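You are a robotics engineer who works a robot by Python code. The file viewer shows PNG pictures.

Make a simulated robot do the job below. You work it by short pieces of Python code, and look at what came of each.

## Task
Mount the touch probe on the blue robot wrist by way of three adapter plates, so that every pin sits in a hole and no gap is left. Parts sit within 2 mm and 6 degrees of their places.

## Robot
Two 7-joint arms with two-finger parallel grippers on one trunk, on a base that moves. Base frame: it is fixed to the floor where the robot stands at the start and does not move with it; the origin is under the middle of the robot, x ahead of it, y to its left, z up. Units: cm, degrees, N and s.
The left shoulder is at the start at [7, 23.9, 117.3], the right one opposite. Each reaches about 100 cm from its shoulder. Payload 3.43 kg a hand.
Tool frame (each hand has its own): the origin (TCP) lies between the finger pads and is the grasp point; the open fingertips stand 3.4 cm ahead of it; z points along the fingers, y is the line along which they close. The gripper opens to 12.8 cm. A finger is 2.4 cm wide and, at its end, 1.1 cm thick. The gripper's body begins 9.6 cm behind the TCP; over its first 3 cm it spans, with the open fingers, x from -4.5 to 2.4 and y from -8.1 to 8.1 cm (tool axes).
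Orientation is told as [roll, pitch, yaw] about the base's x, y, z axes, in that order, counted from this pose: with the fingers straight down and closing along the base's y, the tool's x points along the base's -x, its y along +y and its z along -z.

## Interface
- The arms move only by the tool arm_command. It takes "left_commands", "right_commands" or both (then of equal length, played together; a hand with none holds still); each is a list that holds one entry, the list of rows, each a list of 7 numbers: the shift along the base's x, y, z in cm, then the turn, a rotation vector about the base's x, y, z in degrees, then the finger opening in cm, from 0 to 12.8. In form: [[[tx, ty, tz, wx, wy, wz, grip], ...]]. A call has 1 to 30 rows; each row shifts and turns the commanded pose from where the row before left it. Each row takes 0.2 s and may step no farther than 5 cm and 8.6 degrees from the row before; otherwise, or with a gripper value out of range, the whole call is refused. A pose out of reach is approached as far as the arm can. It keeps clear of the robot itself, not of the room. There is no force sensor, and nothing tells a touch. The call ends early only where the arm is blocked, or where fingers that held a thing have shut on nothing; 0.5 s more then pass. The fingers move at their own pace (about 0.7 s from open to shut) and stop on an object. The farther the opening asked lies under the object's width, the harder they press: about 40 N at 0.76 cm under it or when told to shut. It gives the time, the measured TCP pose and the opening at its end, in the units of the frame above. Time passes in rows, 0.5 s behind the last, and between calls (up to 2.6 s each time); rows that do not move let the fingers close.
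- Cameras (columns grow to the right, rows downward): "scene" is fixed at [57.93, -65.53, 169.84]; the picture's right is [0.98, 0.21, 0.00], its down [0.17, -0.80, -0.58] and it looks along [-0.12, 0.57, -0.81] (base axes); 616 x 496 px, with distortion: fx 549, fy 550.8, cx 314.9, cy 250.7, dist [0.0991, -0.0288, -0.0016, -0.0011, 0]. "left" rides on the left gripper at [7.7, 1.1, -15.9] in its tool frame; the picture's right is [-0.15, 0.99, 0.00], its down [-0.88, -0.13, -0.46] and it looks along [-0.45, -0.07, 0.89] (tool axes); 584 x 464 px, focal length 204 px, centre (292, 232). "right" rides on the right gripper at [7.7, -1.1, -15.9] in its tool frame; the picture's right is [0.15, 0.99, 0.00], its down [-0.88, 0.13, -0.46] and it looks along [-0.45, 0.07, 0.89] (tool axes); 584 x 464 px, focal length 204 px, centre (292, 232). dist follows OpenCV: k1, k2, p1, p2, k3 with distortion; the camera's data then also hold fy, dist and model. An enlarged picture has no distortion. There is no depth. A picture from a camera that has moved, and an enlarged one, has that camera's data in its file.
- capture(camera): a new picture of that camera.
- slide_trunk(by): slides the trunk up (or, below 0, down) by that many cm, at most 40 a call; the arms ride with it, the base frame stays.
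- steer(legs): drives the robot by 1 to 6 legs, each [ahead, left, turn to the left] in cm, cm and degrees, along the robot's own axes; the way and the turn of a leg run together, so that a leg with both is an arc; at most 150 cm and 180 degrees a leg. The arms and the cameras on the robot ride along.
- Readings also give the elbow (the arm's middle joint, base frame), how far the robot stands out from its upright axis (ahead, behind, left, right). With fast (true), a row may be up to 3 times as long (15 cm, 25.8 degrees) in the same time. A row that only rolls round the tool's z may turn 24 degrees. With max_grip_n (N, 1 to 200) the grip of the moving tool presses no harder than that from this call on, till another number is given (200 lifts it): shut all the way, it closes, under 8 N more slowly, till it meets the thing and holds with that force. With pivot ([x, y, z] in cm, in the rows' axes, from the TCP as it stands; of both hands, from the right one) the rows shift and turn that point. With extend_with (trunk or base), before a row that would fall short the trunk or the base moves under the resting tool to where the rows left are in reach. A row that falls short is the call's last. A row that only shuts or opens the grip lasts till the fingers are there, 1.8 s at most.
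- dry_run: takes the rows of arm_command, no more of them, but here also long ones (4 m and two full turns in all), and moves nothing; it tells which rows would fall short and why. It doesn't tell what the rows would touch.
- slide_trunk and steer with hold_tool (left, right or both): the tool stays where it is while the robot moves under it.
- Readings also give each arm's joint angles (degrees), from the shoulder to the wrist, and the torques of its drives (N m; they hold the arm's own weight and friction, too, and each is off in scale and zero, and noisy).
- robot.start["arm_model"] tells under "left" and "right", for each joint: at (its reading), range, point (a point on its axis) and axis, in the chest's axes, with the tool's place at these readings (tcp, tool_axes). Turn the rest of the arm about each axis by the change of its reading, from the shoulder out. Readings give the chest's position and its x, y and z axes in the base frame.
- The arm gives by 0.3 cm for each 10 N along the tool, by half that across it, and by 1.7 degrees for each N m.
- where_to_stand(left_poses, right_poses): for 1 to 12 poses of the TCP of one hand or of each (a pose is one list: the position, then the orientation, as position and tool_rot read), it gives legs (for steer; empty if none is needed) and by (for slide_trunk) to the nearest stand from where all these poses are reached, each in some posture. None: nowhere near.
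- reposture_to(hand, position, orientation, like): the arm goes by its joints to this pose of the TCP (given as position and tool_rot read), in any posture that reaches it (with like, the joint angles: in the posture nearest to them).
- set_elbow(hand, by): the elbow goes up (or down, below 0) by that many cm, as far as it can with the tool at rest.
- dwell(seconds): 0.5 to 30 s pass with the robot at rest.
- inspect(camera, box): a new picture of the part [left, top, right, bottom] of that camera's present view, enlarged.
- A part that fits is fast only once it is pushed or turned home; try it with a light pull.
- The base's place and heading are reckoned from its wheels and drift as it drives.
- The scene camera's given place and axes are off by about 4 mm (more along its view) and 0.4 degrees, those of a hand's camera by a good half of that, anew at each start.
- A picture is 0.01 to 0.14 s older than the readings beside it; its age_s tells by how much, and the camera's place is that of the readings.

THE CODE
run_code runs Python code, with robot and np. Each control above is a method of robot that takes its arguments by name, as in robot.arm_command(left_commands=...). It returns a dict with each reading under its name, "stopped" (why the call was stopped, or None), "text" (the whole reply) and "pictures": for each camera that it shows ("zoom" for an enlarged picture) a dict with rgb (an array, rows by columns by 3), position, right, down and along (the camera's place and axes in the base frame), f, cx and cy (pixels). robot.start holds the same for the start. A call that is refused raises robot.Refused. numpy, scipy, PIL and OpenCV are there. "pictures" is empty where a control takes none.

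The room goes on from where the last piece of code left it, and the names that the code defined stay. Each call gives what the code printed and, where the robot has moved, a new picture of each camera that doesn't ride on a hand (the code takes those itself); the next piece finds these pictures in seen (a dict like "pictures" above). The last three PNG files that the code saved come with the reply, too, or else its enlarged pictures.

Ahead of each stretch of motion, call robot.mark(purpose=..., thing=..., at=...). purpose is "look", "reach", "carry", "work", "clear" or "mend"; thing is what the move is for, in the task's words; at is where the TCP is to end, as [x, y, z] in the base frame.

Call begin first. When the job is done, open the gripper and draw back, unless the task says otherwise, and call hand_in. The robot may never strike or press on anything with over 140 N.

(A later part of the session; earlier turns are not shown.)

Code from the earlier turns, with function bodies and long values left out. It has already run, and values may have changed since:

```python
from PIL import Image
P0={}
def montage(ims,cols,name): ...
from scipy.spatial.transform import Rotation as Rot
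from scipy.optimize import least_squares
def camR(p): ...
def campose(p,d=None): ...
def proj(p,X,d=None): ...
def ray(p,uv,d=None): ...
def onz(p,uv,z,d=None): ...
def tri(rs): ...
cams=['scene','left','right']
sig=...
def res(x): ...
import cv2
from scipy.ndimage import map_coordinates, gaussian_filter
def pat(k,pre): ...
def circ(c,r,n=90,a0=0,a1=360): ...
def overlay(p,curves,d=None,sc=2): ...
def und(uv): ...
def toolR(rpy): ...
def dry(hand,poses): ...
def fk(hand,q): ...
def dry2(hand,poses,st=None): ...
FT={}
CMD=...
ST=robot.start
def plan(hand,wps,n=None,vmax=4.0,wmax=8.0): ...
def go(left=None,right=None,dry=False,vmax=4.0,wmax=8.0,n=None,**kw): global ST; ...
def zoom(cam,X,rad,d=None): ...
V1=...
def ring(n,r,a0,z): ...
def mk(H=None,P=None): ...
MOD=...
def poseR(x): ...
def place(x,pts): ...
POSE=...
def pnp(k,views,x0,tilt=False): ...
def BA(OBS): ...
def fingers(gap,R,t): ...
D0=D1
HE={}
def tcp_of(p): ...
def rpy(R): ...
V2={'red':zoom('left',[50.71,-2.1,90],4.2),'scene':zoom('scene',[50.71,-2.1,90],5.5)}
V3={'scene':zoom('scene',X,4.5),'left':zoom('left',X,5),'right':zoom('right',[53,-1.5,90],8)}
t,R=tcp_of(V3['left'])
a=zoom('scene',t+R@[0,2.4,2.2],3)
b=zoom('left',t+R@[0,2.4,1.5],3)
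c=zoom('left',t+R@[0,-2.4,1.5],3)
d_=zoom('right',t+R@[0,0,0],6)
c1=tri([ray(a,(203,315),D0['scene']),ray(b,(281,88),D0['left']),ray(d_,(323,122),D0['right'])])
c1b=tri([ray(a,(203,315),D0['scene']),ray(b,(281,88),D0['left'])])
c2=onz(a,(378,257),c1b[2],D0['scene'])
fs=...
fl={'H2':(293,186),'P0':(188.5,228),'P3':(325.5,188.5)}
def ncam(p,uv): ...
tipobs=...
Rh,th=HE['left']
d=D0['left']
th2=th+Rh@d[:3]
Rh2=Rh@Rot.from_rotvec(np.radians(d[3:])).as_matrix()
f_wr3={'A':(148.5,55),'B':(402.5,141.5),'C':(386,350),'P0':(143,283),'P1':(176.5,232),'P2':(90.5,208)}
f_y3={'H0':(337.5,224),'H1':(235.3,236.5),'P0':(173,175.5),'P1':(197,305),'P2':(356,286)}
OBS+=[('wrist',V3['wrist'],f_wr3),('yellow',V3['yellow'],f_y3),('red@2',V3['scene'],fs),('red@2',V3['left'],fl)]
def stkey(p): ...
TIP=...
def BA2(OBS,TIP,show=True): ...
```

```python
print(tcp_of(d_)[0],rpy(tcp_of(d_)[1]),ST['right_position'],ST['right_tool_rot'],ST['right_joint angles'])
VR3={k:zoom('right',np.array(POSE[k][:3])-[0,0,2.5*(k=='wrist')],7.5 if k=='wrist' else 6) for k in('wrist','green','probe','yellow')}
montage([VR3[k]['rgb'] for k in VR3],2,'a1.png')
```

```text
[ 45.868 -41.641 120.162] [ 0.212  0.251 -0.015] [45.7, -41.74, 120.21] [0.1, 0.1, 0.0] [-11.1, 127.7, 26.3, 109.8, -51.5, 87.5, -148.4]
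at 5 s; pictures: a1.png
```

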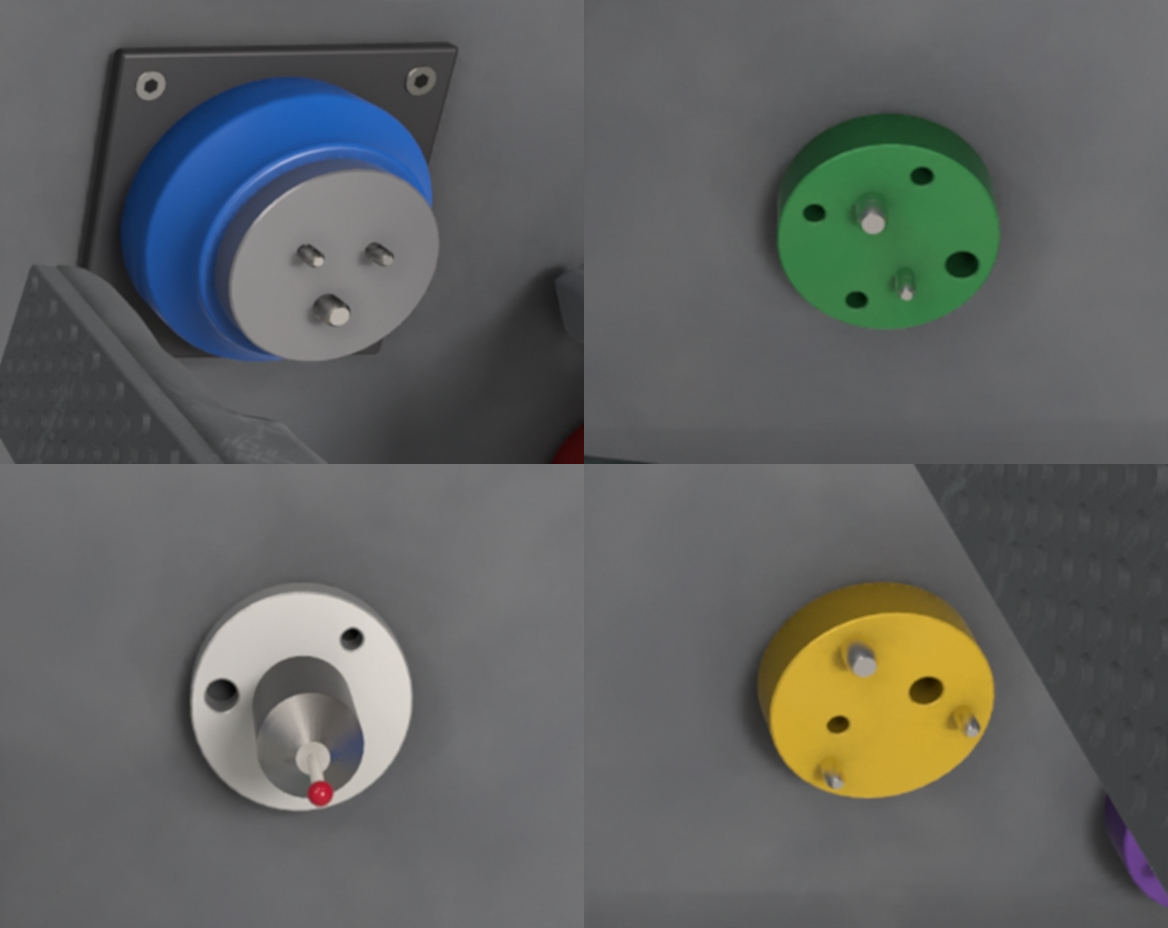

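```python
OBS+=[('wrist',VR3['wrist'],{'A':(151,85.5),'B':(421,80.5),'P0':(338,315),'P1':(386.5,258.5),'P2':(317.5,260)}),
('green',VR3['green'],{'H0':(377.7,264.3),'H1':(338,176),'H2':(230.5,213),'H3':(272.7,300),'P0':(289,222.5),'P1':(322.5,293)}),
('probe',VR3['probe'],{'H0':(222,231),'H2':(351.7,175),'ball':(320.5,329.5)}),
('yellow',VR3['yellow'],{'H0':(342,226),'H1':(254,260.3),'P0':(280,201.5),'P1':(251,318),'P2':(388,266)})]
D1,P1,G1=BA2(OBS,TIP)
r=robot.capture(camera='left');print(r['text'],r.keys())
```

```text
rms 0.813119787386183 g [-0.009  0.006  0.002  0.039  0.05  -0.035  0.003 -0.152]
{'scene': array([ 0.173,  0.177,  0.142, -0.308,  0.47 , -0.025]), 'left': array([ 0.104, -0.021,  0.233, -0.016, -0.234,  0.037]), 'right': array([-0.107,  0.182,  0.098,  0.041, -0.007,  0.22 ])}
left [ 63.01  -0.01 116.52] [-0.037 -0.033  0.023 -0.112 -0.101 -0.017]
right [ 45.69 -41.69 120.23] [ 0.093  0.112 -0.051  0.083  0.085 -0.025]
left [50.653 -1.805 96.649] [-0.003 -0.154 -0.015 -0.124  0.01   0.022]
left [50.566 -2.187 92.101] [ 0.005  0.032  0.066 -0.092 -0.011  0.024]
right [ 45.868 -41.641 120.162] [-0.057  0.021 -0.011  0.019  0.017 -0.012]
green [ 69.691 -35.705  89.849  75.365]
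orange [ 67.855  -1.898  89.842 -56.852]
probe [ 50.303 -38.166  89.425 -88.151]
red [ 50.974  -2.147  89.847 -43.241]
red@2 [ 58.697   1.028  89.846 -43.46 ]
wrist [ 50.751 -16.766  94.415   9.162]
yellow [ 67.547 -21.779  89.834 124.499]
taken dict_keys(['stopped', 'text', 'taken', 'pictures'])
at 5 s; pictures: none, as the robot has not moved
```

```python
D0=D1
for k in P1: POSE[k]=list(P1[k])
robot.mark(purpose='mend',thing='red adapter plate',at=[58.7,1.03,91.75])
go(left=[([53.2,-1.3,92.9],[0,0,35],9.0),([57.4,0.45,92.8],[0,0,35],8.6),([58.8,1.0,91.75],[0,0,35],7.4)],vmax=2.0)
V4={'red':zoom('left',[58.7,1.03,89.85],4.4),'scene':zoom('scene',[58.7,1.03,89.85],5.5)}
t,R=tcp_of(V4['red']);print(t,rpy(R))
for k,p in V4.items(): Image.fromarray(p['rgb']).save(f'v4_{k}.png')
```

```text
left rows 7 cmd [58.8   1.   91.75] [ 0.  0. 35.] got [58.69, 1.19, 91.89] [0.1, -0.1, 35.1] 7.39 
  q [94.3, 17.2, -98.4, 97.0, -86.9, 82.4, -65.7] tq [27.89, -0.22, 9.8, 1.19, -0.27, -0.16, 0.12]
t 7.0 stopped None chest [0.35, -0.05, 117.27] [0.17, -0.1, 0.1]
[58.724  1.245 91.793] [ 0.012  0.004 34.98 ]
at 7 s; pictures: scene, v4_red.png, v4_scene.png
```

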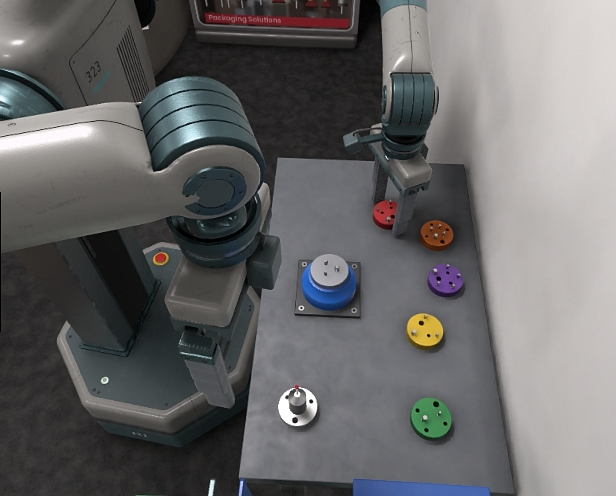

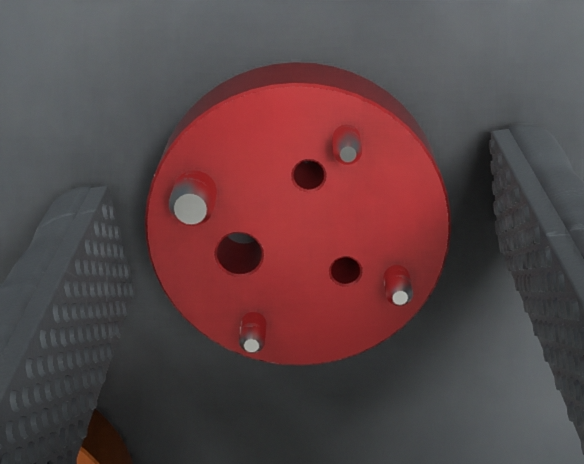

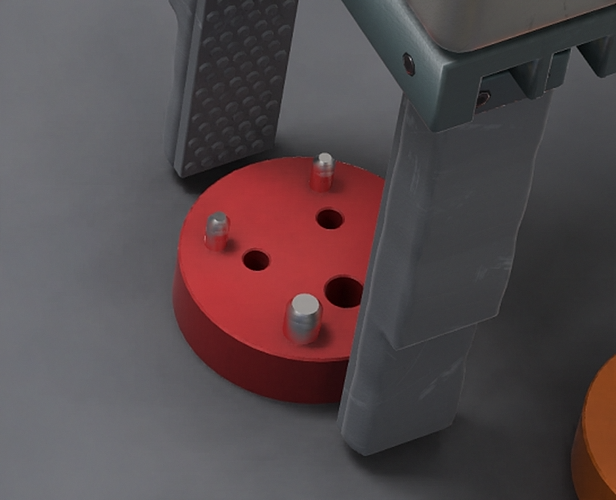

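```python
def intool(p,x):
    t,R=tcp_of(p);return R.T@(np.array(x[:3])-t),(x[3]-rpy(R)[2])
f4={'H0':(239.5,253.3),'H1':(346,270.3),'H2':(308.8,174),'P0':(190.3,209),'P1':(251.3,345.7),'P2':(400.3,297.3),'P3':(347.8,154)}
x,e=pnp('red',[(V4['red'],f4)],POSE['red@2']);print(x,e,intool(V4['red'],x))
OBS+=[('red@2',V4['red'],f4),('red@2',V4['scene'],{'H1':(330,218.5),'H2':(256.3,259.5),'P0':(305,302.5),'P2':(325,157.5)})]
TIP+=[('left',V4['scene'],(186,178),7.39,1,0,V4['red']),('left',V4['scene'],(273.5,150),7.39,1,1,V4['red']),('left',V4['red'],(106,187),7.39,-1,0,V4['red']),('left',V4['red'],(492,131),7.39,1,0,V4['red'])]
D1,P1,G1=BA2(OBS,TIP)
```

```text
[ 58.672   1.049  89.824 -43.304] 0.49702430102441963 (array([ 0.154, -0.131,  1.969]), np.float64(-78.28363961968236))
rms 0.8224871565771388 g [-0.004  0.008  0.002  0.04   0.05  -0.036  0.003 -0.151]
{'scene': array([ 0.182,  0.174,  0.13 , -0.307,  0.46 , -0.04 ]), 'left': array([ 0.108, -0.029,  0.224, -0.041, -0.242,  0.038]), 'right': array([-0.11 ,  0.181,  0.098,  0.04 , -0.001,  0.214])}
left [ 63.01  -0.01 116.52] [-0.046 -0.03   0.023 -0.101 -0.079  0.005]
right [ 45.69 -41.69 120.23] [ 0.091  0.109 -0.044  0.082  0.084 -0.015]
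left [50.653 -1.805 96.649] [-0.011 -0.151 -0.016 -0.126  0.026  0.041]
left [50.566 -2.187 92.101] [-0.005  0.038  0.068 -0.094  0.013  0.042]
right [ 45.868 -41.641 120.162] [-0.059  0.018 -0.004  0.017  0.016 -0.002]
left [58.724  1.245 91.793] [ 0.027 -0.005 -0.013  0.012 -0.083 -0.077]
green [ 69.692 -35.7    89.85   75.382]
orange [ 67.846  -1.89   89.844 -56.834]
probe [ 50.303 -38.167  89.427 -88.134]
red [ 50.963  -2.145  89.849 -43.225]
red@2 [ 58.685   1.039  89.848 -43.424]
wrist [ 50.744 -16.765  94.415   9.178]
yellow [ 67.544 -21.773  89.835 124.514]
at 7 s; pictures: none, as the robot has not moved
```

```python
def grip(hand,g,**kw): return go(**{hand:[(CMD[hand]['p'],CMD[hand]['R'],g)]},n=1,**kw)
grip('left',0,max_grip_n=7.5)
V5={'red':zoom('left',[58.7,1.03,89.85],4.0),'scene':zoom('scene',[58.7,1.03,89.85],5.5)}
t,R=tcp_of(V5['red']);print(t,rpy(R))
for k,p in V5.items(): Image.fromarray(p['rgb']).save(f'v5_{k}.png')
```

```text
left rows 1 cmd [58.8   1.   91.75] [ 0.  0. 35.] got [58.59, 1.12, 91.92] [0.4, 0.0, 34.9] 5.76 
  q [94.4, 17.0, -98.4, 96.7, -86.7, 82.7, -65.8] tq [28.22, -0.06, 9.7, 1.34, -0.46, -0.31, 0.17]
t 8.6 stopped None chest [0.35, -0.05, 117.27] [0.17, -0.1, 0.1]
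[58.765  1.361 91.654] [ 0.268  0.033 34.995]
at 9 s; pictures: scene, v5_red.png, v5_scene.png
```

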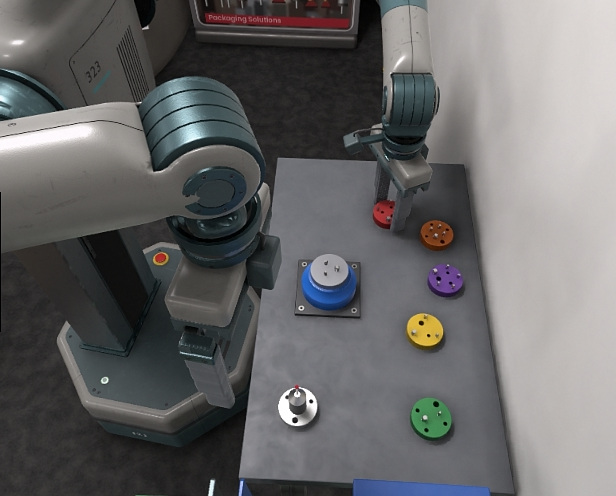

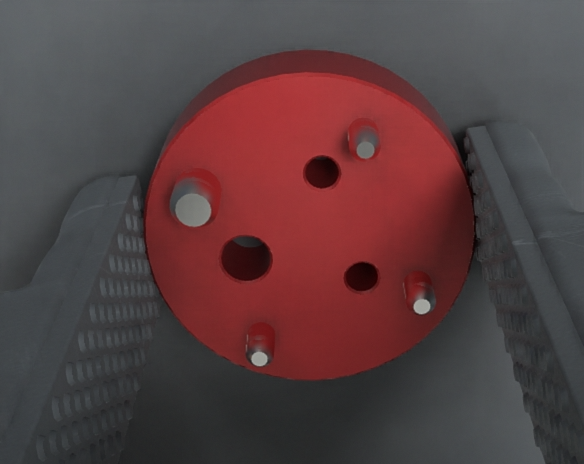

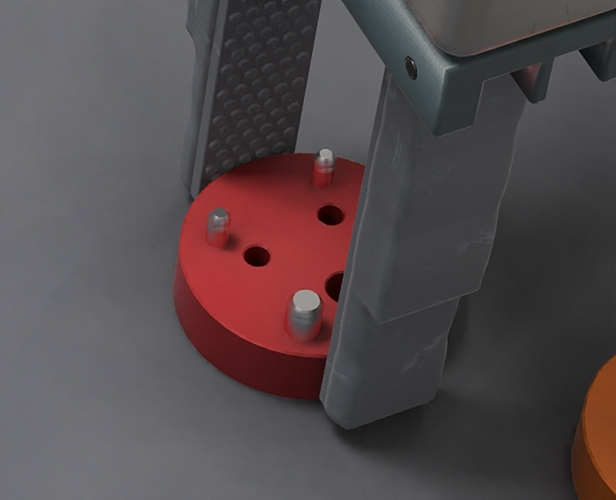

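```python
f5={'H0':(246,258.5),'H1':(361.5,277),'H2':(321.8,172),'P0':(192.7,210.3),'P1':(259.3,358.7),'P2':(421.5,306.5),'P3':(365.3,150)}
x,e=pnp('red',[(V5['red'],f5)],POSE['red@2']);ih,dy=intool(V5['red'],x);print(x,e,ih,dy)
yaw=POSE['wrist'][3]-dy;Rg=toolR([0,0,yaw]);seat=np.array(POSE['wrist'][:3])+[0,0,1.6]-Rg@ih;print(yaw,seat)
robot.mark(purpose='carry',thing='red adapter plate',at=[float(v) for v in seat])
hv=seat+[0.1,-0.12,1.55]
go(left=[([58.6,0.7,95],[0,0,37],0),([55.5,-6,100.6],[0,0,58],0),(hv+[0.6,1.4,1.2],[0,0,yaw-3],0),(hv,Rg,0)],vmax=3.0)
V6={'red':zoom('left',seat-[0,0,.5],4.4),'wide':zoom('left',seat-[0,0,4],8.5),'scene':zoom('scene',seat-[0,0,2.3],5),'right':zoom('right',seat-[0,0,2.3],6)}
t,R=tcp_of(V6['red']);print(t,rpy(R))
montage([p['rgb'] for p in V6.values()],2,'a1.png')
```

```text
[ 58.709   1.336  89.645 -43.343] 0.48036690265401055 [0.059 0.003 2.009] -78.33807811718567
87.5003060713919 [ 50.756 -16.707  98.025]
left rows 11 cmd [ 50.856 -16.827  99.575] [ 0.   0.  87.5] got [50.68, -16.8, 99.87] [0.3, 0.0, 87.5] 5.76 
  q [103.9, -5.0, -96.6, 88.6, -75.8, 82.6, -0.7] tq [26.04, 2.34, 9.62, 0.34, -0.45, -0.37, 0.16]
t 11.3 stopped None chest [0.46, -0.24, 117.17] [0.17, -0.1, 0.1]
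[ 50.666 -16.83   99.704] [ 0.133 -0.023 87.388]
at 11 s; pictures: scene, a1.png
```

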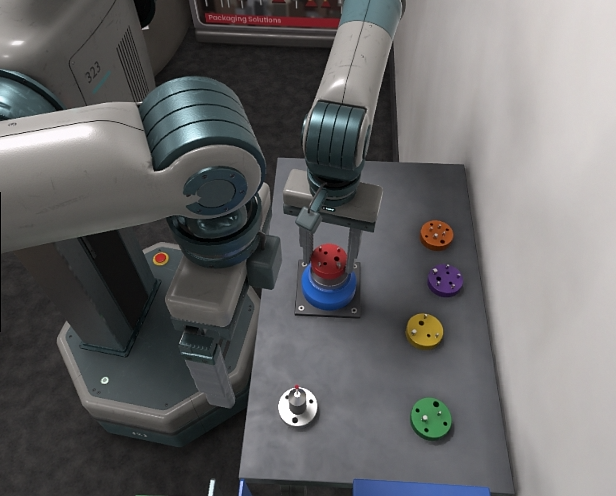

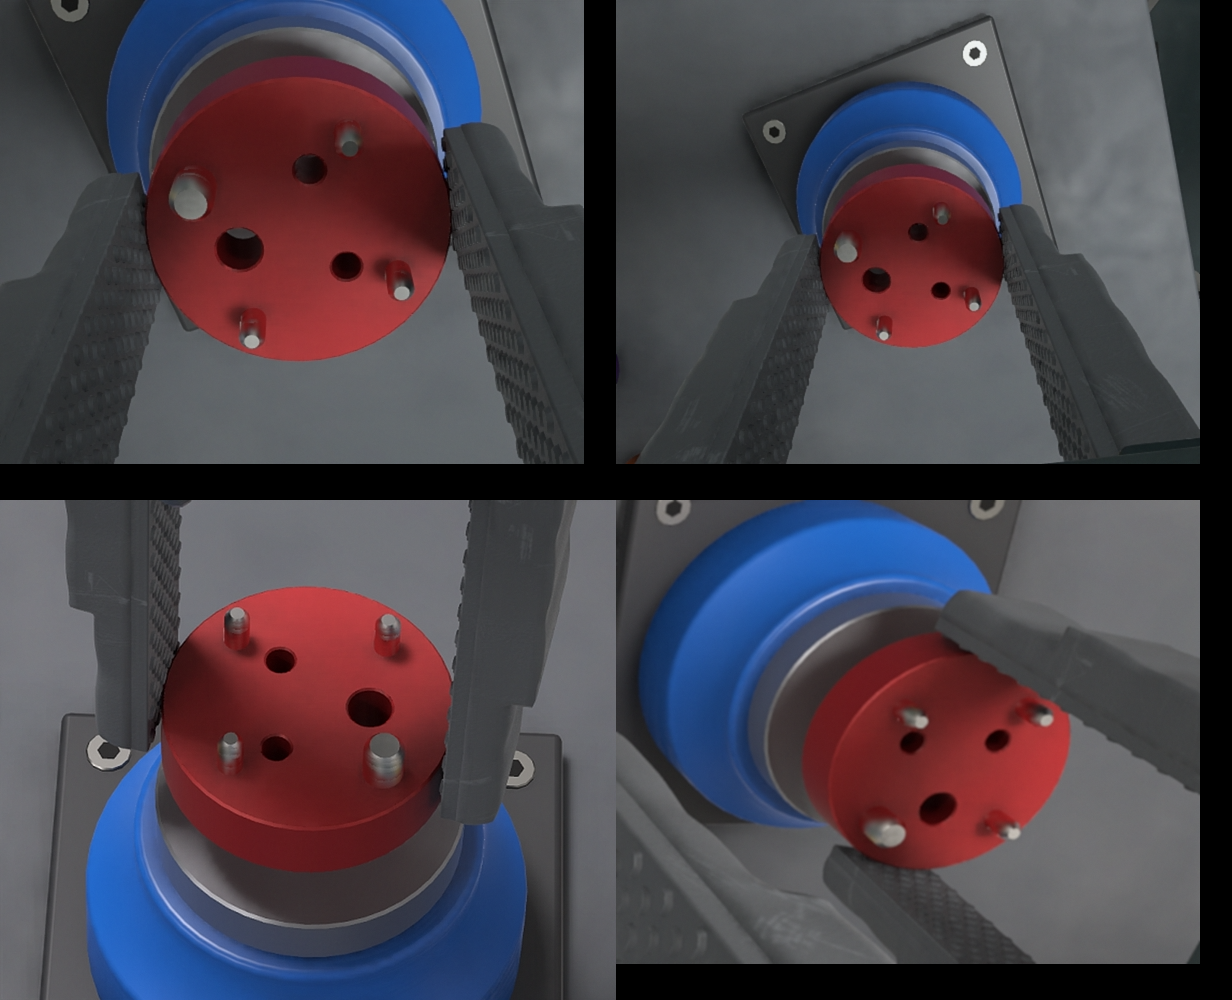

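```python
def fitc(p,x,c,r,uv0=None,search=8,rr=(0.85,1.15),a0=0,a1=360,n=48):
    # centre (pixels) of a model circle, by the best ring of colour edges
    d=D0[p['cam']];C=proj(p,place(x,circ(c,r,n,a0,a1)),d);c0=proj(p,place(x,[c]),d)[0];rel=C-c0
    if '_g' not in p:
        im=np.sqrt(p['rgb'].astype(float));p['_g']=[np.stack([gaussian_filter(im[...,i],1.0,order=o) for i in range(3)],-1) for o in((0,1),(1,0))]
    gx,gy=p['_g'];tan=proj(p,place(x,circ(c,r,n,a0+1,a1+1)),d)-C;nn=np.stack([tan[:,1],-tan[:,0]],-1);nn/=np.linalg.norm(nn,axis=1,keepdims=True)
    def score(U,s):
        Q=U[:,None,:]+s*rel[None];v=0
        for i in range(3):
            v=v+(map_coordinates(gx[...,i],[Q[...,1]-.5,Q[...,0]-.5],order=1)*nn[:,0]+map_coordinates(gy[...,i],[Q[...,1]-.5,Q[...,0]-.5],order=1)*nn[:,1])**2
        return (v**.25).mean(1)
    u=np.array(c0 if uv0 is None else uv0,float);ss=np.arange(rr[0],rr[1]+1e-6,0.8/np.linalg.norm(rel,axis=1).mean())
    for step,w in((1,search),(.2,1)):
        g=np.arange(-w,w+1e-6,step);U=u+np.stack(np.meshgrid(g,g),-1).reshape(-1,2)
        S=np.array([score(U,s) for s in ss]);i,j=np.unravel_index(S.argmax(),S.shape);u=U[j];sb=ss[i];ss=sb+np.linspace(-1,1,7)*.6/np.linalg.norm(rel,axis=1).mean()
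    return u,sb*r,S.max()
def frad(n): return .45 if n in 'ABCD' else {'H0':.44,'P0':.275}.get(n,.29 if n[0]=='H' else .135)
def feats(k,p,ns,x=None,hint=None,search=8,verbose=False):
    x=POSE[k] if x is None else x;m=MOD[k.split('@')[0]];f={};sh=np.zeros(2)
    for i,n in enumerate(ns):
        pr=proj(p,place(x,[m[n]]),D0[p['cam']])[0]
        u0=np.array(hint[n],float) if hint and n in hint else pr+sh
        u,r,sc=fitc(p,x,m[n],frad(n),u0,2 if hint and n in hint else search if i==0 else 3)
        if i==0: sh=u-pr
        f[n]=u
        if verbose: print(k,p['cam'],n,u,u-pr,round(r,3),round(sc,2))
    return f
def rel(k,views,anchors,x0,tilt=True):
    sts=sorted({stkey(p) for p,f in views if p['cam']!='scene'});m=MOD[k.split('@')[0]];npar=6
    def rs(x):
        E=x[npar:].reshape(-1,6);r=[]
        dd=lambda p:D0[p['cam']]+(0 if p['cam']=='scene' else E[sts.index(stkey(p))])
        for p,f in views: r.append((proj(p,place(x[:npar],[m[n] for n in f]),dd(p))-np.array(list(f.values()))).ravel()/.6)
        for kk,p,f in anchors: r.append((proj(p,place(POSE[kk],[MOD[kk.split('@')[0]][n] for n in f]),dd(p))-np.array(list(f.values()))).ravel()/.8)
        return np.concatenate(r+[(E/[.12,.12,.12,.15,.15,.15]).ravel(),x[4:6]/(3 if tilt else .01)])
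    s=least_squares(rs,np.r_[x0[:4],0,0,np.zeros(6*len(sts))],loss='soft_l1',f_scale=2)
    sd=np.sqrt(np.diag(np.linalg.inv(s.jac.T@s.jac)))[:6]
    print(k,s.x[:6],'sd',sd,'rms',np.sqrt(np.mean(s.fun**2)).round(2),'E',s.x[6:]);return s.x[:6]
xh=[50.68,-16.8,97.8,9.1]
fl6=feats('red',V6['red'],['H0','H1','H2','P1','P2'],xh,{'H0':(240,248.5),'H1':(346.5,266),'H2':(310,168.5),'P1':(251.5,341),'P2':(402,293)},verbose=True)
fs6=feats('red',V6['scene'],['H0','H1','H2','P0','P1','P2','P3'],xh,{'H0':(369.5,207.5),'H1':(280.5,160),'H2':(276.5,248),'P0':(385,244.5),'P1':(389,119.5),'P2':(237,112.5),'P3':(230.5,237.5)},verbose=True)
fr6=feats('red',V6['right'],['H0','H1','H2'],xh,{'H0':(322,308),'H1':(381.5,240.5),'H2':(295.5,242)},verbose=True)
AN=[('wrist',V6['wide'],feats('wrist',V6['wide'],['A','D'],verbose=True))]
for cam,k,ns in(('left','probe',['H1','H2']),('left','yellow',['H0','H1']),('right','green',['H0','H1','H2','H3']),('right','probe',['H0','H2']),('right','wrist',['A','B'])):
    p=zoom(cam,np.array(POSE[k][:3])-[0,0,3*(k=='wrist')],8);AN.append((k,p,feats(k,p,ns,search=14,verbose=True)))
x6=rel('red',[(V6['red'],fl6),(V6['scene'],fs6),(V6['right'],fr6)],AN,xh)
print('offset',x6[:4]-POSE['wrist'])
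x,e=pnp('red',[(V6['red'],fl6)],xh);print(intool(V6['red'],x),e)
```

```text
red left H0 [240.  248.7] [ 1.63  -7.525] 0.442 1.27
red left H1 [346.5 265.6] [ 0.487 -7.347] 0.283 1.61
red left H2 [310.6 168.9] [ 1.619 -7.814] 0.292 1.0
red left P1 [251.9 341.8] [ 0.789 -6.43 ] 0.143 1.54
red left P2 [401.8 293.2] [ 0.247 -6.551] 0.142 1.57
red scene H0 [369.9 208.9] [-2.9    5.702] 0.438 1.69
red scene H1 [280.3 161.4] [-2.659  5.702] 0.285 1.82
red scene H2 [276.3 248.6] [-2.612  5.524] 0.285 1.55
red scene P0 [384.8 245.5] [-2.658  4.425] 0.284 1.17
red scene P1 [388.4 119.9] [-2.748  4.393] 0.141 1.08
red scene P2 [237.4 113.3] [-2.43   4.497] 0.141 1.32
red scene P3 [230.7 238.5] [-2.418  4.363] 0.14 1.28
red right H0 [321.4 308.6] [-3.716  0.037] 0.425 1.41
red right H1 [381.3 240.7] [-4.091  0.159] 0.266 1.52
red right H2 [295.9 242.4] [-4.418  0.506] 0.267 1.39
wrist left A [358.868  53.36 ] [-0.2 -1. ] 0.466 1.74
wrist left D [158.476 131.766] [-0.4 -1. ] 0.482 1.43
probe left H1 [229.214 -91.789] [-15. -15.] 0.233 0.0
probe left H2 [ 348.805 -138.751] [-19. -19.] 0.233 0.0
yellow left H0 [325.192 255.997] [ 0.4 -1.2] 0.423 1.79
yellow left H1 [260.96  207.555] [ 0.8 -1.2] 0.273 1.81
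green right H0 [348.593 256.725] [-1.4  2.2] 0.412 1.51
green right H1 [318.218 189.551] [-1.4  2.2] 0.261 1.52
green right H2 [236.582 217.499] [-1.4  2.2] 0.261 1.5
green right H3 [268.696 283.469] [-1.2  2.2] 0.262 1.5
probe right H0 [234.131 231.464] [-1.8  2.4] 0.422 1.62
probe right H2 [334.132 188.314] [-1.4  2.4] 0.267 1.8
wrist right A [165.484  94.065] [-1.4  2. ] 0.472 1.14
wrist right B [420.47   89.266] [-0.6  1.6] 0.471 1.13
red [ 50.637 -16.845  97.684   8.988  -0.196   0.221] sd [0.006 0.03  0.044 0.17  0.318 0.332] rms 2.05 E [ 0.204 -0.233  0.098 -0.794 -0.566  0.474  0.052 -0.147  0.047 -0.071 -0.003  0.002]
offset [-0.113 -0.078  3.269 -0.174]
(array([0.085, 0.021, 1.966]), np.float64(-78.56299503279568)) 0.49966247092175364
at 11 s; pictures: 135_zoom.png, 137_zoom.png, 139_zoom.png
```

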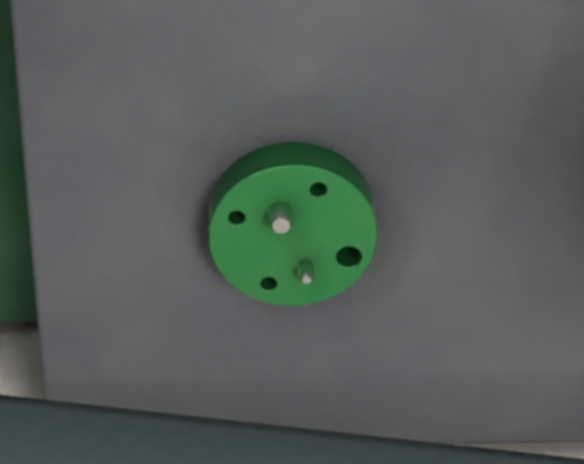

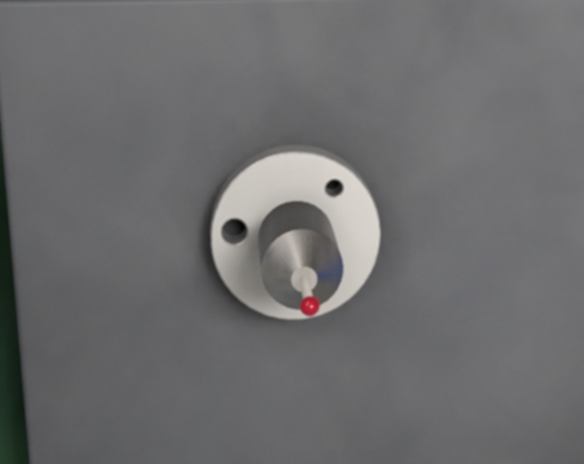

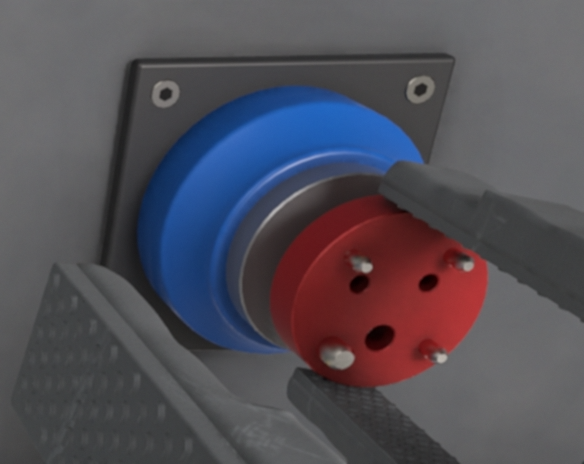

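```python
AN=[o for o in AN if not(o[0]=='probe' and o[1]['cam']=='left')]
OB2=[]
for k,p,f in OBS:
    g={}
    for n,uv in f.items():
        if n=='ball' or (k=='probe' and p['cam']=='scene' and n=='H2'): g[n]=np.array(uv,float)+.25;continue
        u=feats(k,p,[n],hint={n:uv})[n]
        g[n]=u if np.linalg.norm(u-uv)<1.8 else np.array(uv,float)+.25
    OB2.append((k,p,g))
OBS=OB2+[o for o in AN]
D0,P1,G1=BA2(OBS,TIP)
for k in P1: POSE[k]=list(P1[k])
x6=rel('red',[(V6['red'],fl6),(V6['scene'],fs6),(V6['right'],fr6)],AN,xh)
print('offset',x6[:4]-POSE['wrist'])
x,e=pnp('red',[(V6['red'],fl6)],xh);print(intool(V6['red'],x),e)
W=POSE['wrist']
montage([overlay(V6[k],[circ(W[:3],3.05),place(x6,circ([0,0,0],2.85)),place(x6,circ([0,0,-1.55],2.9))],D0[V6[k]['cam']],1) for k in('red','scene')],2,'a1.png')
```

```text
rms 0.8047545749183829 g [ 0.02   0.018  0.004  0.039  0.041 -0.035  0.004 -0.143]
{'scene': array([ 0.262,  0.201,  0.045, -0.293,  0.416, -0.026]), 'left': array([ 0.11 , -0.025,  0.227, -0.04 , -0.24 ,  0.017]), 'right': array([-0.115,  0.193,  0.105,  0.062,  0.009,  0.213])}
left [ 63.01  -0.01 116.52] [ 0.001 -0.008  0.018 -0.122 -0.01  -0.029]
right [ 45.69 -41.69 120.23] [ 0.103  0.081 -0.041  0.075  0.106 -0.02 ]
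left [50.653 -1.805 96.649] [-0.021 -0.153 -0.015 -0.085 -0.007  0.024]
left [50.566 -2.187 92.101] [-0.012  0.036  0.061 -0.042 -0.001  0.029]
right [ 45.868 -41.641 120.162] [-0.062 -0.021 -0.01   0.027 -0.005  0.009]
left [58.724  1.245 91.793] [ 0.027  0.008 -0.015  0.007 -0.072 -0.002]
left [ 50.666 -16.83   99.704] [ 0.     0.01   0.027 -0.006 -0.029  0.023]
right [ 45.884 -41.625 120.169] [-0.037  0.015 -0.015 -0.017  0.031  0.004]
green [ 69.732 -35.721  89.802  75.456]
orange [ 67.883  -1.881  89.798 -56.774]
probe [ 50.323 -38.193  89.413 -88.093]
red [ 50.981  -2.132  89.801 -43.217]
red@2 [ 58.703   1.063  89.806 -43.352]
wrist [ 50.763 -16.769  94.371   9.174]
yellow [ 67.577 -21.779  89.794 124.555]
red [ 50.654 -16.89   97.743   9.126  -0.338   0.183] sd [0.006 0.026 0.038 0.16  0.304 0.323] rms 0.53 E [-0.008  0.019  0.005 -0.007 -0.016 -0.018  0.034 -0.062  0.035 -0.003 -0.021  0.002]
offset [-0.109 -0.121  3.372 -0.048]
(array([0.084, 0.024, 1.959]), np.float64(-78.54077059025748)) 0.49914338107178224
at 11 s; pictures: a1.png
```

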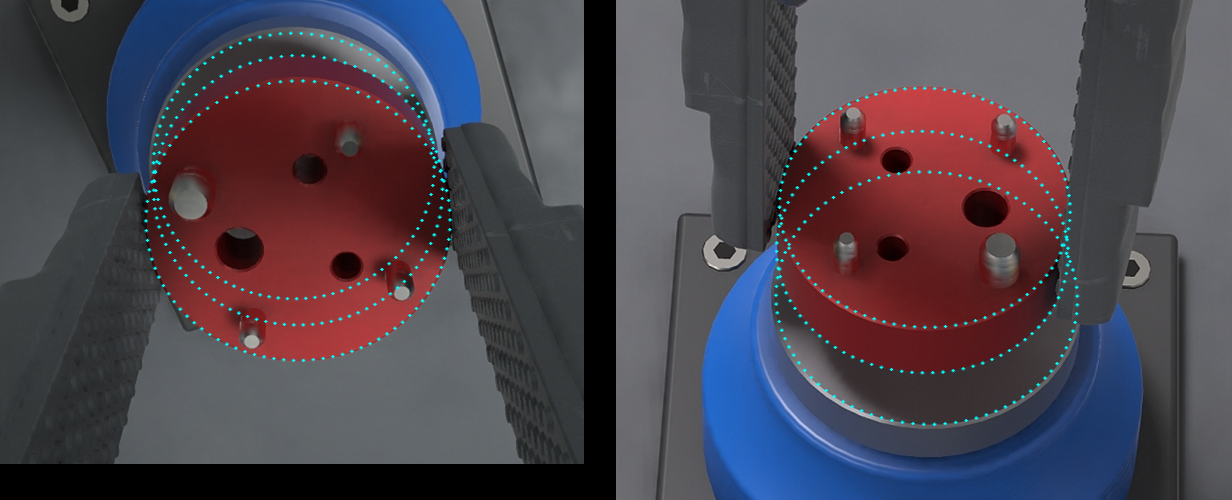

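```python
def shift(hand,d,dyaw=0,n=3,g=None,w=(0,0),**kw):
    c=CMD[hand];return go(**{hand:[(c['p']+d,Rot.from_rotvec(np.radians([w[0],w[1],dyaw])).as_matrix()@c['R'],c['g'] if g is None else g)]},n=n,**kw)
def measure(k,xh,spec,anch,ref,name='a1.png',rad=4.6,search=14):
    views=[];ims=[];A=[]
    for cam,kk,ns in anch:
        p=zoom(cam,np.array(POSE[kk][:3])-[0,0,3*(kk=='wrist')],8.5 if kk=='wrist' else 6);f=feats(kk,p,ns,search=12);A.append((kk,p,f))
    for cam,ns in spec.items():
        p=zoom(cam,np.array(xh[:3])-[0,0,.6],rad if cam=='scene' or np.linalg.norm(np.array(ST[cam+'_position'])-xh[:3])<10 else 6)
        f=feats(k,p,ns,xh,search=search);views.append((p,f))
    x=rel(k,views,A,xh)
    for p,f in views:
        im=p['rgb'].copy()
        for u in f.values(): cv2.circle(im,(int(u[0]*16-8),int(u[1]*16-8)),24,(0,255,255),-1,cv2.LINE_AA,4)
        ims.append(im)
        if p['cam']!='scene' and len(f)>3:
            xx,e=pnp(k.split('@')[0],[(p,f)],xh);print(' in tool',p['cam'],intool(p,xx),round(e,2))
    o=x[:4]-np.array(ref[:4]);o[3]=(o[3]+180)%360-180;print('offset',o)
    montage(ims,len(ims) if len(ims)<3 else 2,name);return x,views
shift('left',[0.11,0.12,-0.72],n=3)
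SPEC={'left':['H0','H1','H2','P1','P2'],'scene':['H0','H1','H2','P0','P1','P2','P3'],'right':['H0','H1','H2']}
ANC=[('left','wrist',['A','D']),('left','yellow',['H0','H1']),('right','green',['H0','H1','H2','H3']),('right','probe',['H0','H2']),('right','wrist',['A','B'])]
x7,v7=measure('red',np.array([50.76,-16.77,97.0,9.1]),SPEC,ANC,POSE['wrist'])
```

```text
left rows 3 cmd [ 50.966 -16.707  98.855] [ 0.   0.  87.5] got [50.82, -16.81, 99.03] [0.3, 0.0, 87.4] 5.76 
  q [103.4, -4.8, -97.0, 88.9, -76.3, 82.2, -0.7] tq [26.34, 3.08, 10.75, -0.66, -0.45, -0.37, 0.17]
t 12.2 stopped None chest [0.46, -0.24, 117.17] [0.17, -0.1, 0.1]
red [ 50.754 -16.709  97.02    9.072  -0.414   0.182] sd [0.005 0.024 0.036 0.149 0.29  0.308] rms 0.54 E [ 0.032 -0.035 -0.091 -0.021 -0.066 -0.06   0.036 -0.082  0.023 -0.02  -0.035  0.007]
 in tool left (array([0.067, 0.017, 1.991]), np.float64(-78.42397136270237)) 0.43
offset [-0.009  0.061  2.648 -0.102]
at 12 s; pictures: scene, a1.png
```

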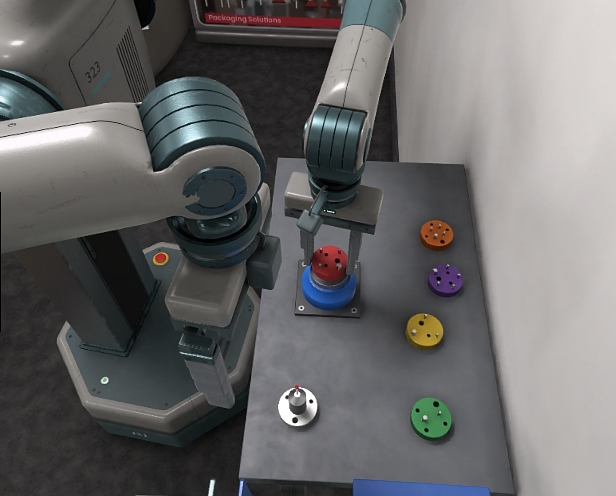

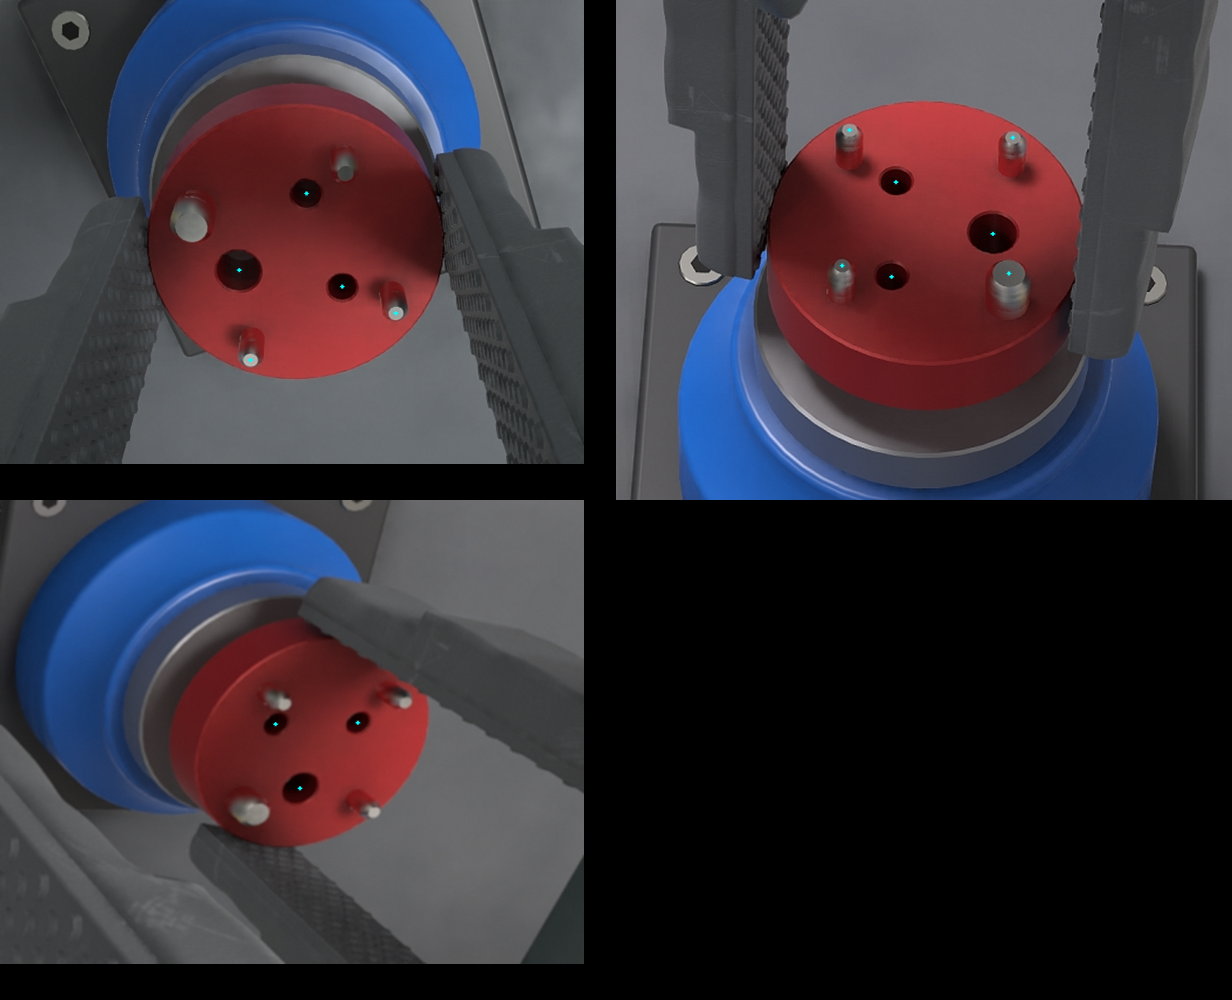

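```python
shift('left',[0.0,-0.04,-1.2],n=6)
x8,v8=measure('red',np.array([50.76,-16.77,96.0,9.1]),SPEC,ANC,POSE['wrist'],search=25)
```

```text
left rows 6 cmd [ 50.966 -16.747  97.655] [ 0.   0.  87.5] got [50.77, -16.66, 98.08] [0.2, 0.2, 87.4] 5.76 
  q [102.5, -4.8, -97.6, 89.2, -77.2, 81.4, -0.4] tq [24.59, 2.24, 8.14, 0.76, -0.28, 0.3, 0.22]
t 13.6 stopped None chest [0.42, -0.27, 117.18] [0.17, -0.1, 0.1]
red [ 50.754 -16.752  96.026   9.092  -0.471   0.057] sd [0.005 0.023 0.035 0.149 0.29  0.31 ] rms 0.5 E [-0.128 -0.027  0.047 -0.024 -0.122  0.038  0.026 -0.04   0.01   0.015 -0.025  0.002]
 in tool left (array([0.084, 0.013, 1.957]), np.float64(-78.31210512211594)) 0.36
offset [-0.008  0.017  1.654 -0.082]
at 14 s; pictures: scene, a1.png
```

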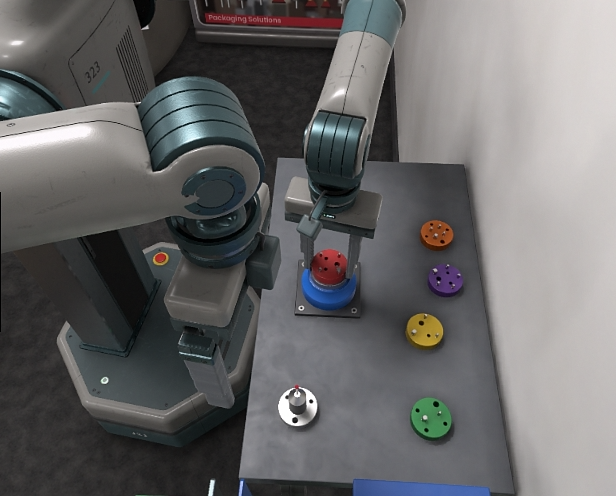

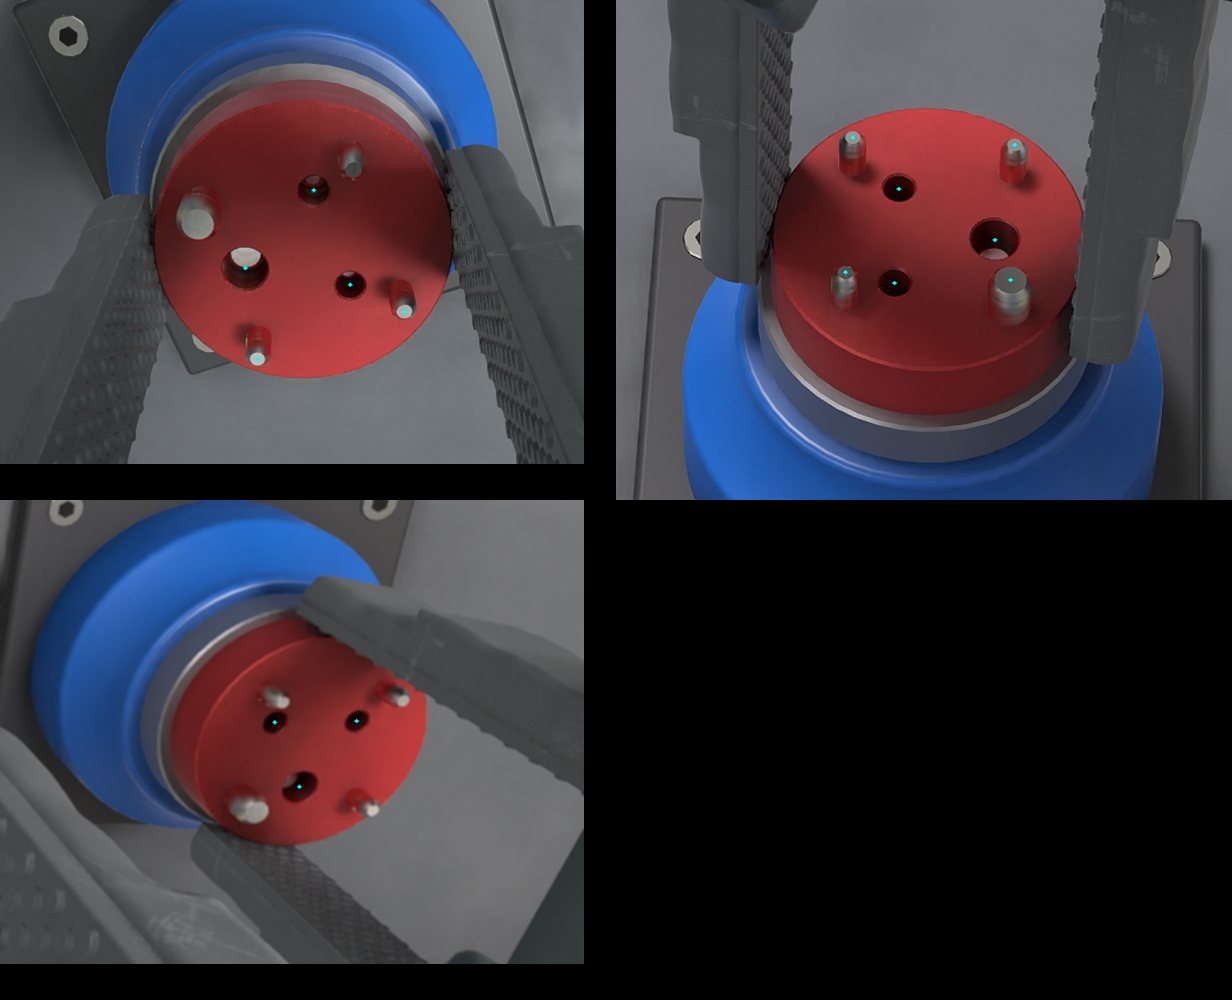

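```python
p_=CMD['left']['p'].copy()
robot.mark(purpose='clear',thing='red adapter plate',at=[58,3,105])
grip('left',7.8)
go(left=[(p_+[0,0.1,4],[0,0,86],8.0),([53,-10,105],[0,-2,52],8.0),([58,3,105],[0,-8,-15],8.0)])
G=np.array(POSE['green'][:3])
wp=[([60,-37.2,110],[0,0,6],9.5),([68.9,-35.9,100],[0,0,10],8.0),([G[0],G[1],95.5],[0,0,10],7.8)]
go(right=wp,dry=True)
robot.mark(purpose='reach',thing='green adapter plate',at=[float(G[0]),float(G[1]),91.75])
go(right=wp)
POSE['red@3']=list(x8[:4])
x9,v9=measure('red',x8,{'scene':['H0','H1','H2','P0','P1','P2','P3'],'left':['H0','H1','H2']},[('left','wrist',['B','C']),('left','orange',['H0','H1','H2','H3'])],POSE['wrist'],name='a2.png')
pg=zoom('right',G,4.6);fg=feats('green',pg,['H0','H1','H2','H3','P0','P1'],search=20,verbose=True)
x,e=pnp('green',[(pg,fg)],POSE['green']);print(x,e,intool(pg,x),tcp_of(pg)[0],rpy(tcp_of(pg)[1]))
Image.fromarray(pg['rgb']).save('a1.png')
```

```text
left rows 1 cmd [ 50.966 -16.747  97.655] [ 0.   0.  87.5] got [50.63, -16.62, 97.77] [-0.1, 0.0, 87.4] 7.77 
  q [102.5, -4.8, -97.9, 89.6, -77.6, 81.2, 0.0] tq [25.53, 1.79, 10.07, -0.05, -0.4, -0.15, 0.08]
t 14.3 stopped None chest [0.44, -0.23, 117.17] [0.17, -0.1, 0.1]
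left rows 18 cmd [ 58.   3. 105.] [ -0.  -8. -15.] got [57.71, 3.11, 105.1] [-0.3, -8.0, -15.0] 8.05 
  q [102.0, 22.2, -88.0, 104.8, -85.1, 90.1, -112.0] tq [26.73, 0.35, 9.47, 0.81, -0.63, -0.28, 0.02]
t 18.3 stopped None chest [0.37, 0.04, 117.24] [0.17, -0.1, 0.1]
11 every row is in reach
right rows 11 cmd [ 69.732 -35.721  95.5  ] [ 0.  0. 10.] got [69.51, -35.52, 95.55] [0.1, 0.0, 10.1] 8.0 
  q [-63.4, 143.0, 43.9, 79.7, -62.0, 67.1, -161.7] tq [26.21, 4.44, 8.04, -4.49, 0.02, -0.01, 0.08]
t 21.6 stopped None chest [0.5, -0.12, 117.32] [0.17, -0.1, 0.1]
red [ 50.752 -16.73   95.987   9.052  -0.226  -0.092] sd [0.005 0.013 0.019 0.153 0.299 0.306] rms 0.56 E [-0.023 -0.029 -0.135  0.016 -0.027 -0.066]
offset [-0.011  0.04   1.616 -0.123]
green right H0 [387.231 284.275] [ 2.6 -3.4] 0.432 1.34
green right H1 [358.735 140.382] [ 2.8 -5. ] 0.277 1.42
green right H2 [205.256 172.919] [ 1. -5.] 0.282 1.4
green right H3 [242.268 313.362] [ 1.2 -3.4] 0.28 1.45
green right P0 [284.413 186.103] [ 2.2 -4. ] 0.298 1.18
green right P1 [311.887 304.406] [ 2.2 -2.6] 0.151 1.48
[ 69.582 -35.728  89.988  75.351] 0.30298790751181354 (array([ 0.012, -0.191,  5.611]), np.float64(65.39833786456845)) [ 69.582 -35.553  95.599] [0.188 0.191 9.953]
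at 22 s; pictures: scene, a2.png, a1.png
```

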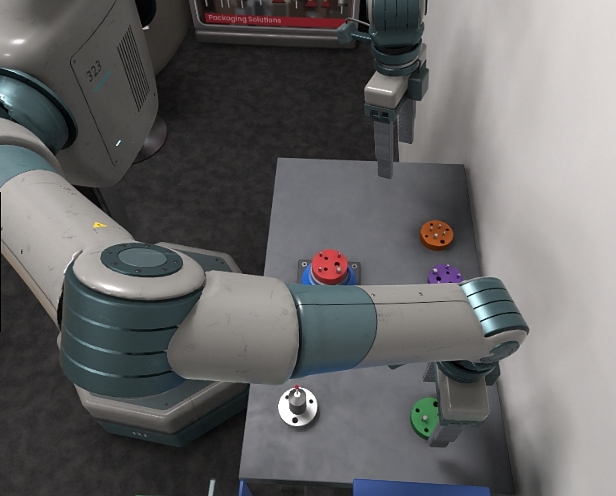

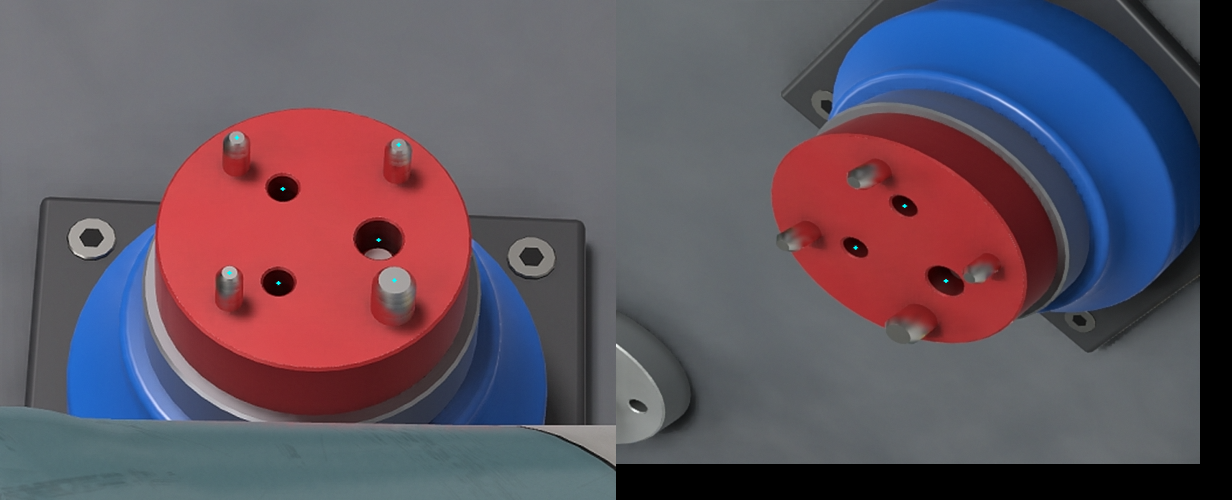

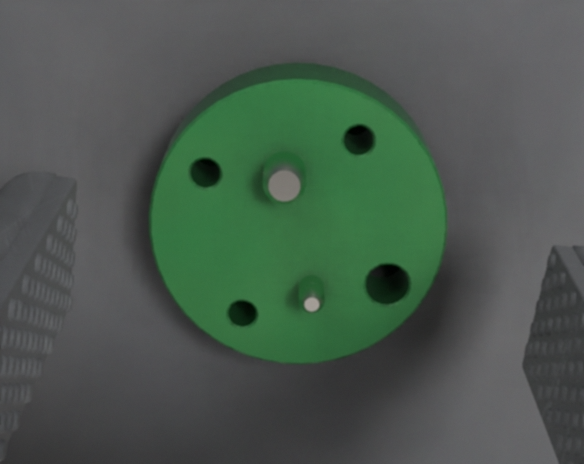

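```python
POSE['red@3']=list(x9[:4])
pw=zoom('right',np.array(POSE['wrist'][:3])-[0,0,1.5],8);pp=zoom('right',np.array(POSE['probe'][:3])+[0,0,2],8);py=zoom('right',POSE['yellow'][:3],5.5)
OBS+=[('green',pg,fg),('red@3',pw,feats('red@3',pw,['H0','H1','H2'],search=12,verbose=True)),('yellow',py,feats('yellow',py,['H0','H1'],search=12,verbose=True))]+[('red@3',p,f) for p,f in v9]
TIP+=[('right',pg,(77,181),8.0,-1,0,pg),('right',pg,(553,246),8.0,1,0,pg),('right',pg,(523.5,366),8.0,1,1,pg)]
D0,P1,G1=BA2(OBS,TIP)
for k in P1: POSE[k]=list(P1[k])
def padfit(h):
    Rh,th=HE[h];d=D0[h];tt=th+Rh@d[:3];RR=Rh@Rot.from_rotvec(np.radians(d[3:])).as_matrix()
    def rs(x):
        r=[]
        for hh,p,uv,g,sg,j,_ in TIP:
            if hh==h and p['cam']==h:
                q=(np.array([x[0]+1.17*(1-2*j),x[1]+sg*(g/2+.135),x[2]])-tt)@RR;r.append((q[:2]/q[2]-ncam(p,uv))*p['f'])
        return np.concatenate(r)
    s=least_squares(rs,[0,0,3.2]);print(h,'pad',s.x,np.abs(s.fun).max())
padfit('left');padfit('right')
x,e=pnp('green',[(pg,fg)],POSE['green']);print(x,e,intool(pg,x))
montage([pw['rgb'],pp['rgb'],py['rgb'],zoom('scene',G+[0,0,1],6.5)['rgb']],2,'a1.png')
```

```text
red@3 right H0 [816.047 177.08 ] [-13. -13.] 0.363 0.0
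red@3 right H1 [937.562  78.368] [-17. -17.] 0.237 0.0
red@3 right H2 [855.867  57.223] [-17. -17.] 0.237 0.0
yellow right H0 [352.471 220.235] [ 6.8 -2.4] 0.422 1.7
yellow right H1 [247.046 246.616] [ 5.8 -2.2] 0.271 1.72
rms 0.967186260900161 g [ 0.023  0.025  0.003  0.034  0.039 -0.036  0.001 -0.187]
{'scene': array([ 0.166,  0.22 ,  0.075, -0.266,  0.47 , -0.017]), 'left': array([ 0.121, -0.003,  0.196, -0.032, -0.272,  0.038]), 'right': array([-0.094,  0.261,  0.086,  0.195, -0.052,  0.253])}
left [ 63.01  -0.01 116.52] [ 0.    -0.025  0.013 -0.108 -0.009 -0.036]
right [ 45.69 -41.69 120.23] [ 0.081  0.088 -0.04   0.134  0.001  0.01 ]
left [50.653 -1.805 96.649] [-0.022 -0.162 -0.009 -0.075 -0.013  0.018]
left [50.566 -2.187 92.101] [-0.014  0.029  0.071 -0.028 -0.001  0.024]
right [ 45.868 -41.641 120.162] [-0.085 -0.019 -0.01   0.093 -0.112  0.042]
left [58.724  1.245 91.793] [ 0.022 -0.007 -0.002  0.01  -0.071 -0.007]
left [ 50.666 -16.83   99.704] [-0.011  0.01   0.027 -0.006 -0.019  0.025]
right [ 45.884 -41.625 120.169] [-0.037  0.03  -0.002  0.021 -0.033  0.038]
right [ 69.582 -35.553  95.599] [ 0.197  0.027 -0.04  -0.375  1.377 -0.259]
left [ 58.006   3.063 104.96 ] [-0.069 -0.006  0.005 -0.011  0.052 -0.088]
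green [ 69.693 -35.724  89.857  75.332]
orange [ 67.871  -1.9    89.855 -56.809]
probe [ 50.3   -38.186  89.471 -88.127]
red [ 50.98   -2.141  89.854 -43.257]
red@2 [ 58.699   1.05   89.86  -43.387]
red@3 [ 50.73  -16.696  95.957   8.981]
wrist [ 50.752 -16.772  94.419   9.136]
yellow [ 67.554 -21.787  89.85  124.51 ]
left pad [ 0.045 -0.001  3.109] 3.231158553268107
right pad [0.024 0.004 3.149] 2.615404433846251
[ 69.588 -35.726  90.01   75.296] 0.3457896589933846 (array([ 0.006, -0.19 ,  5.588]), np.float64(65.34323447125134))
at 22 s; pictures: a1.png
```

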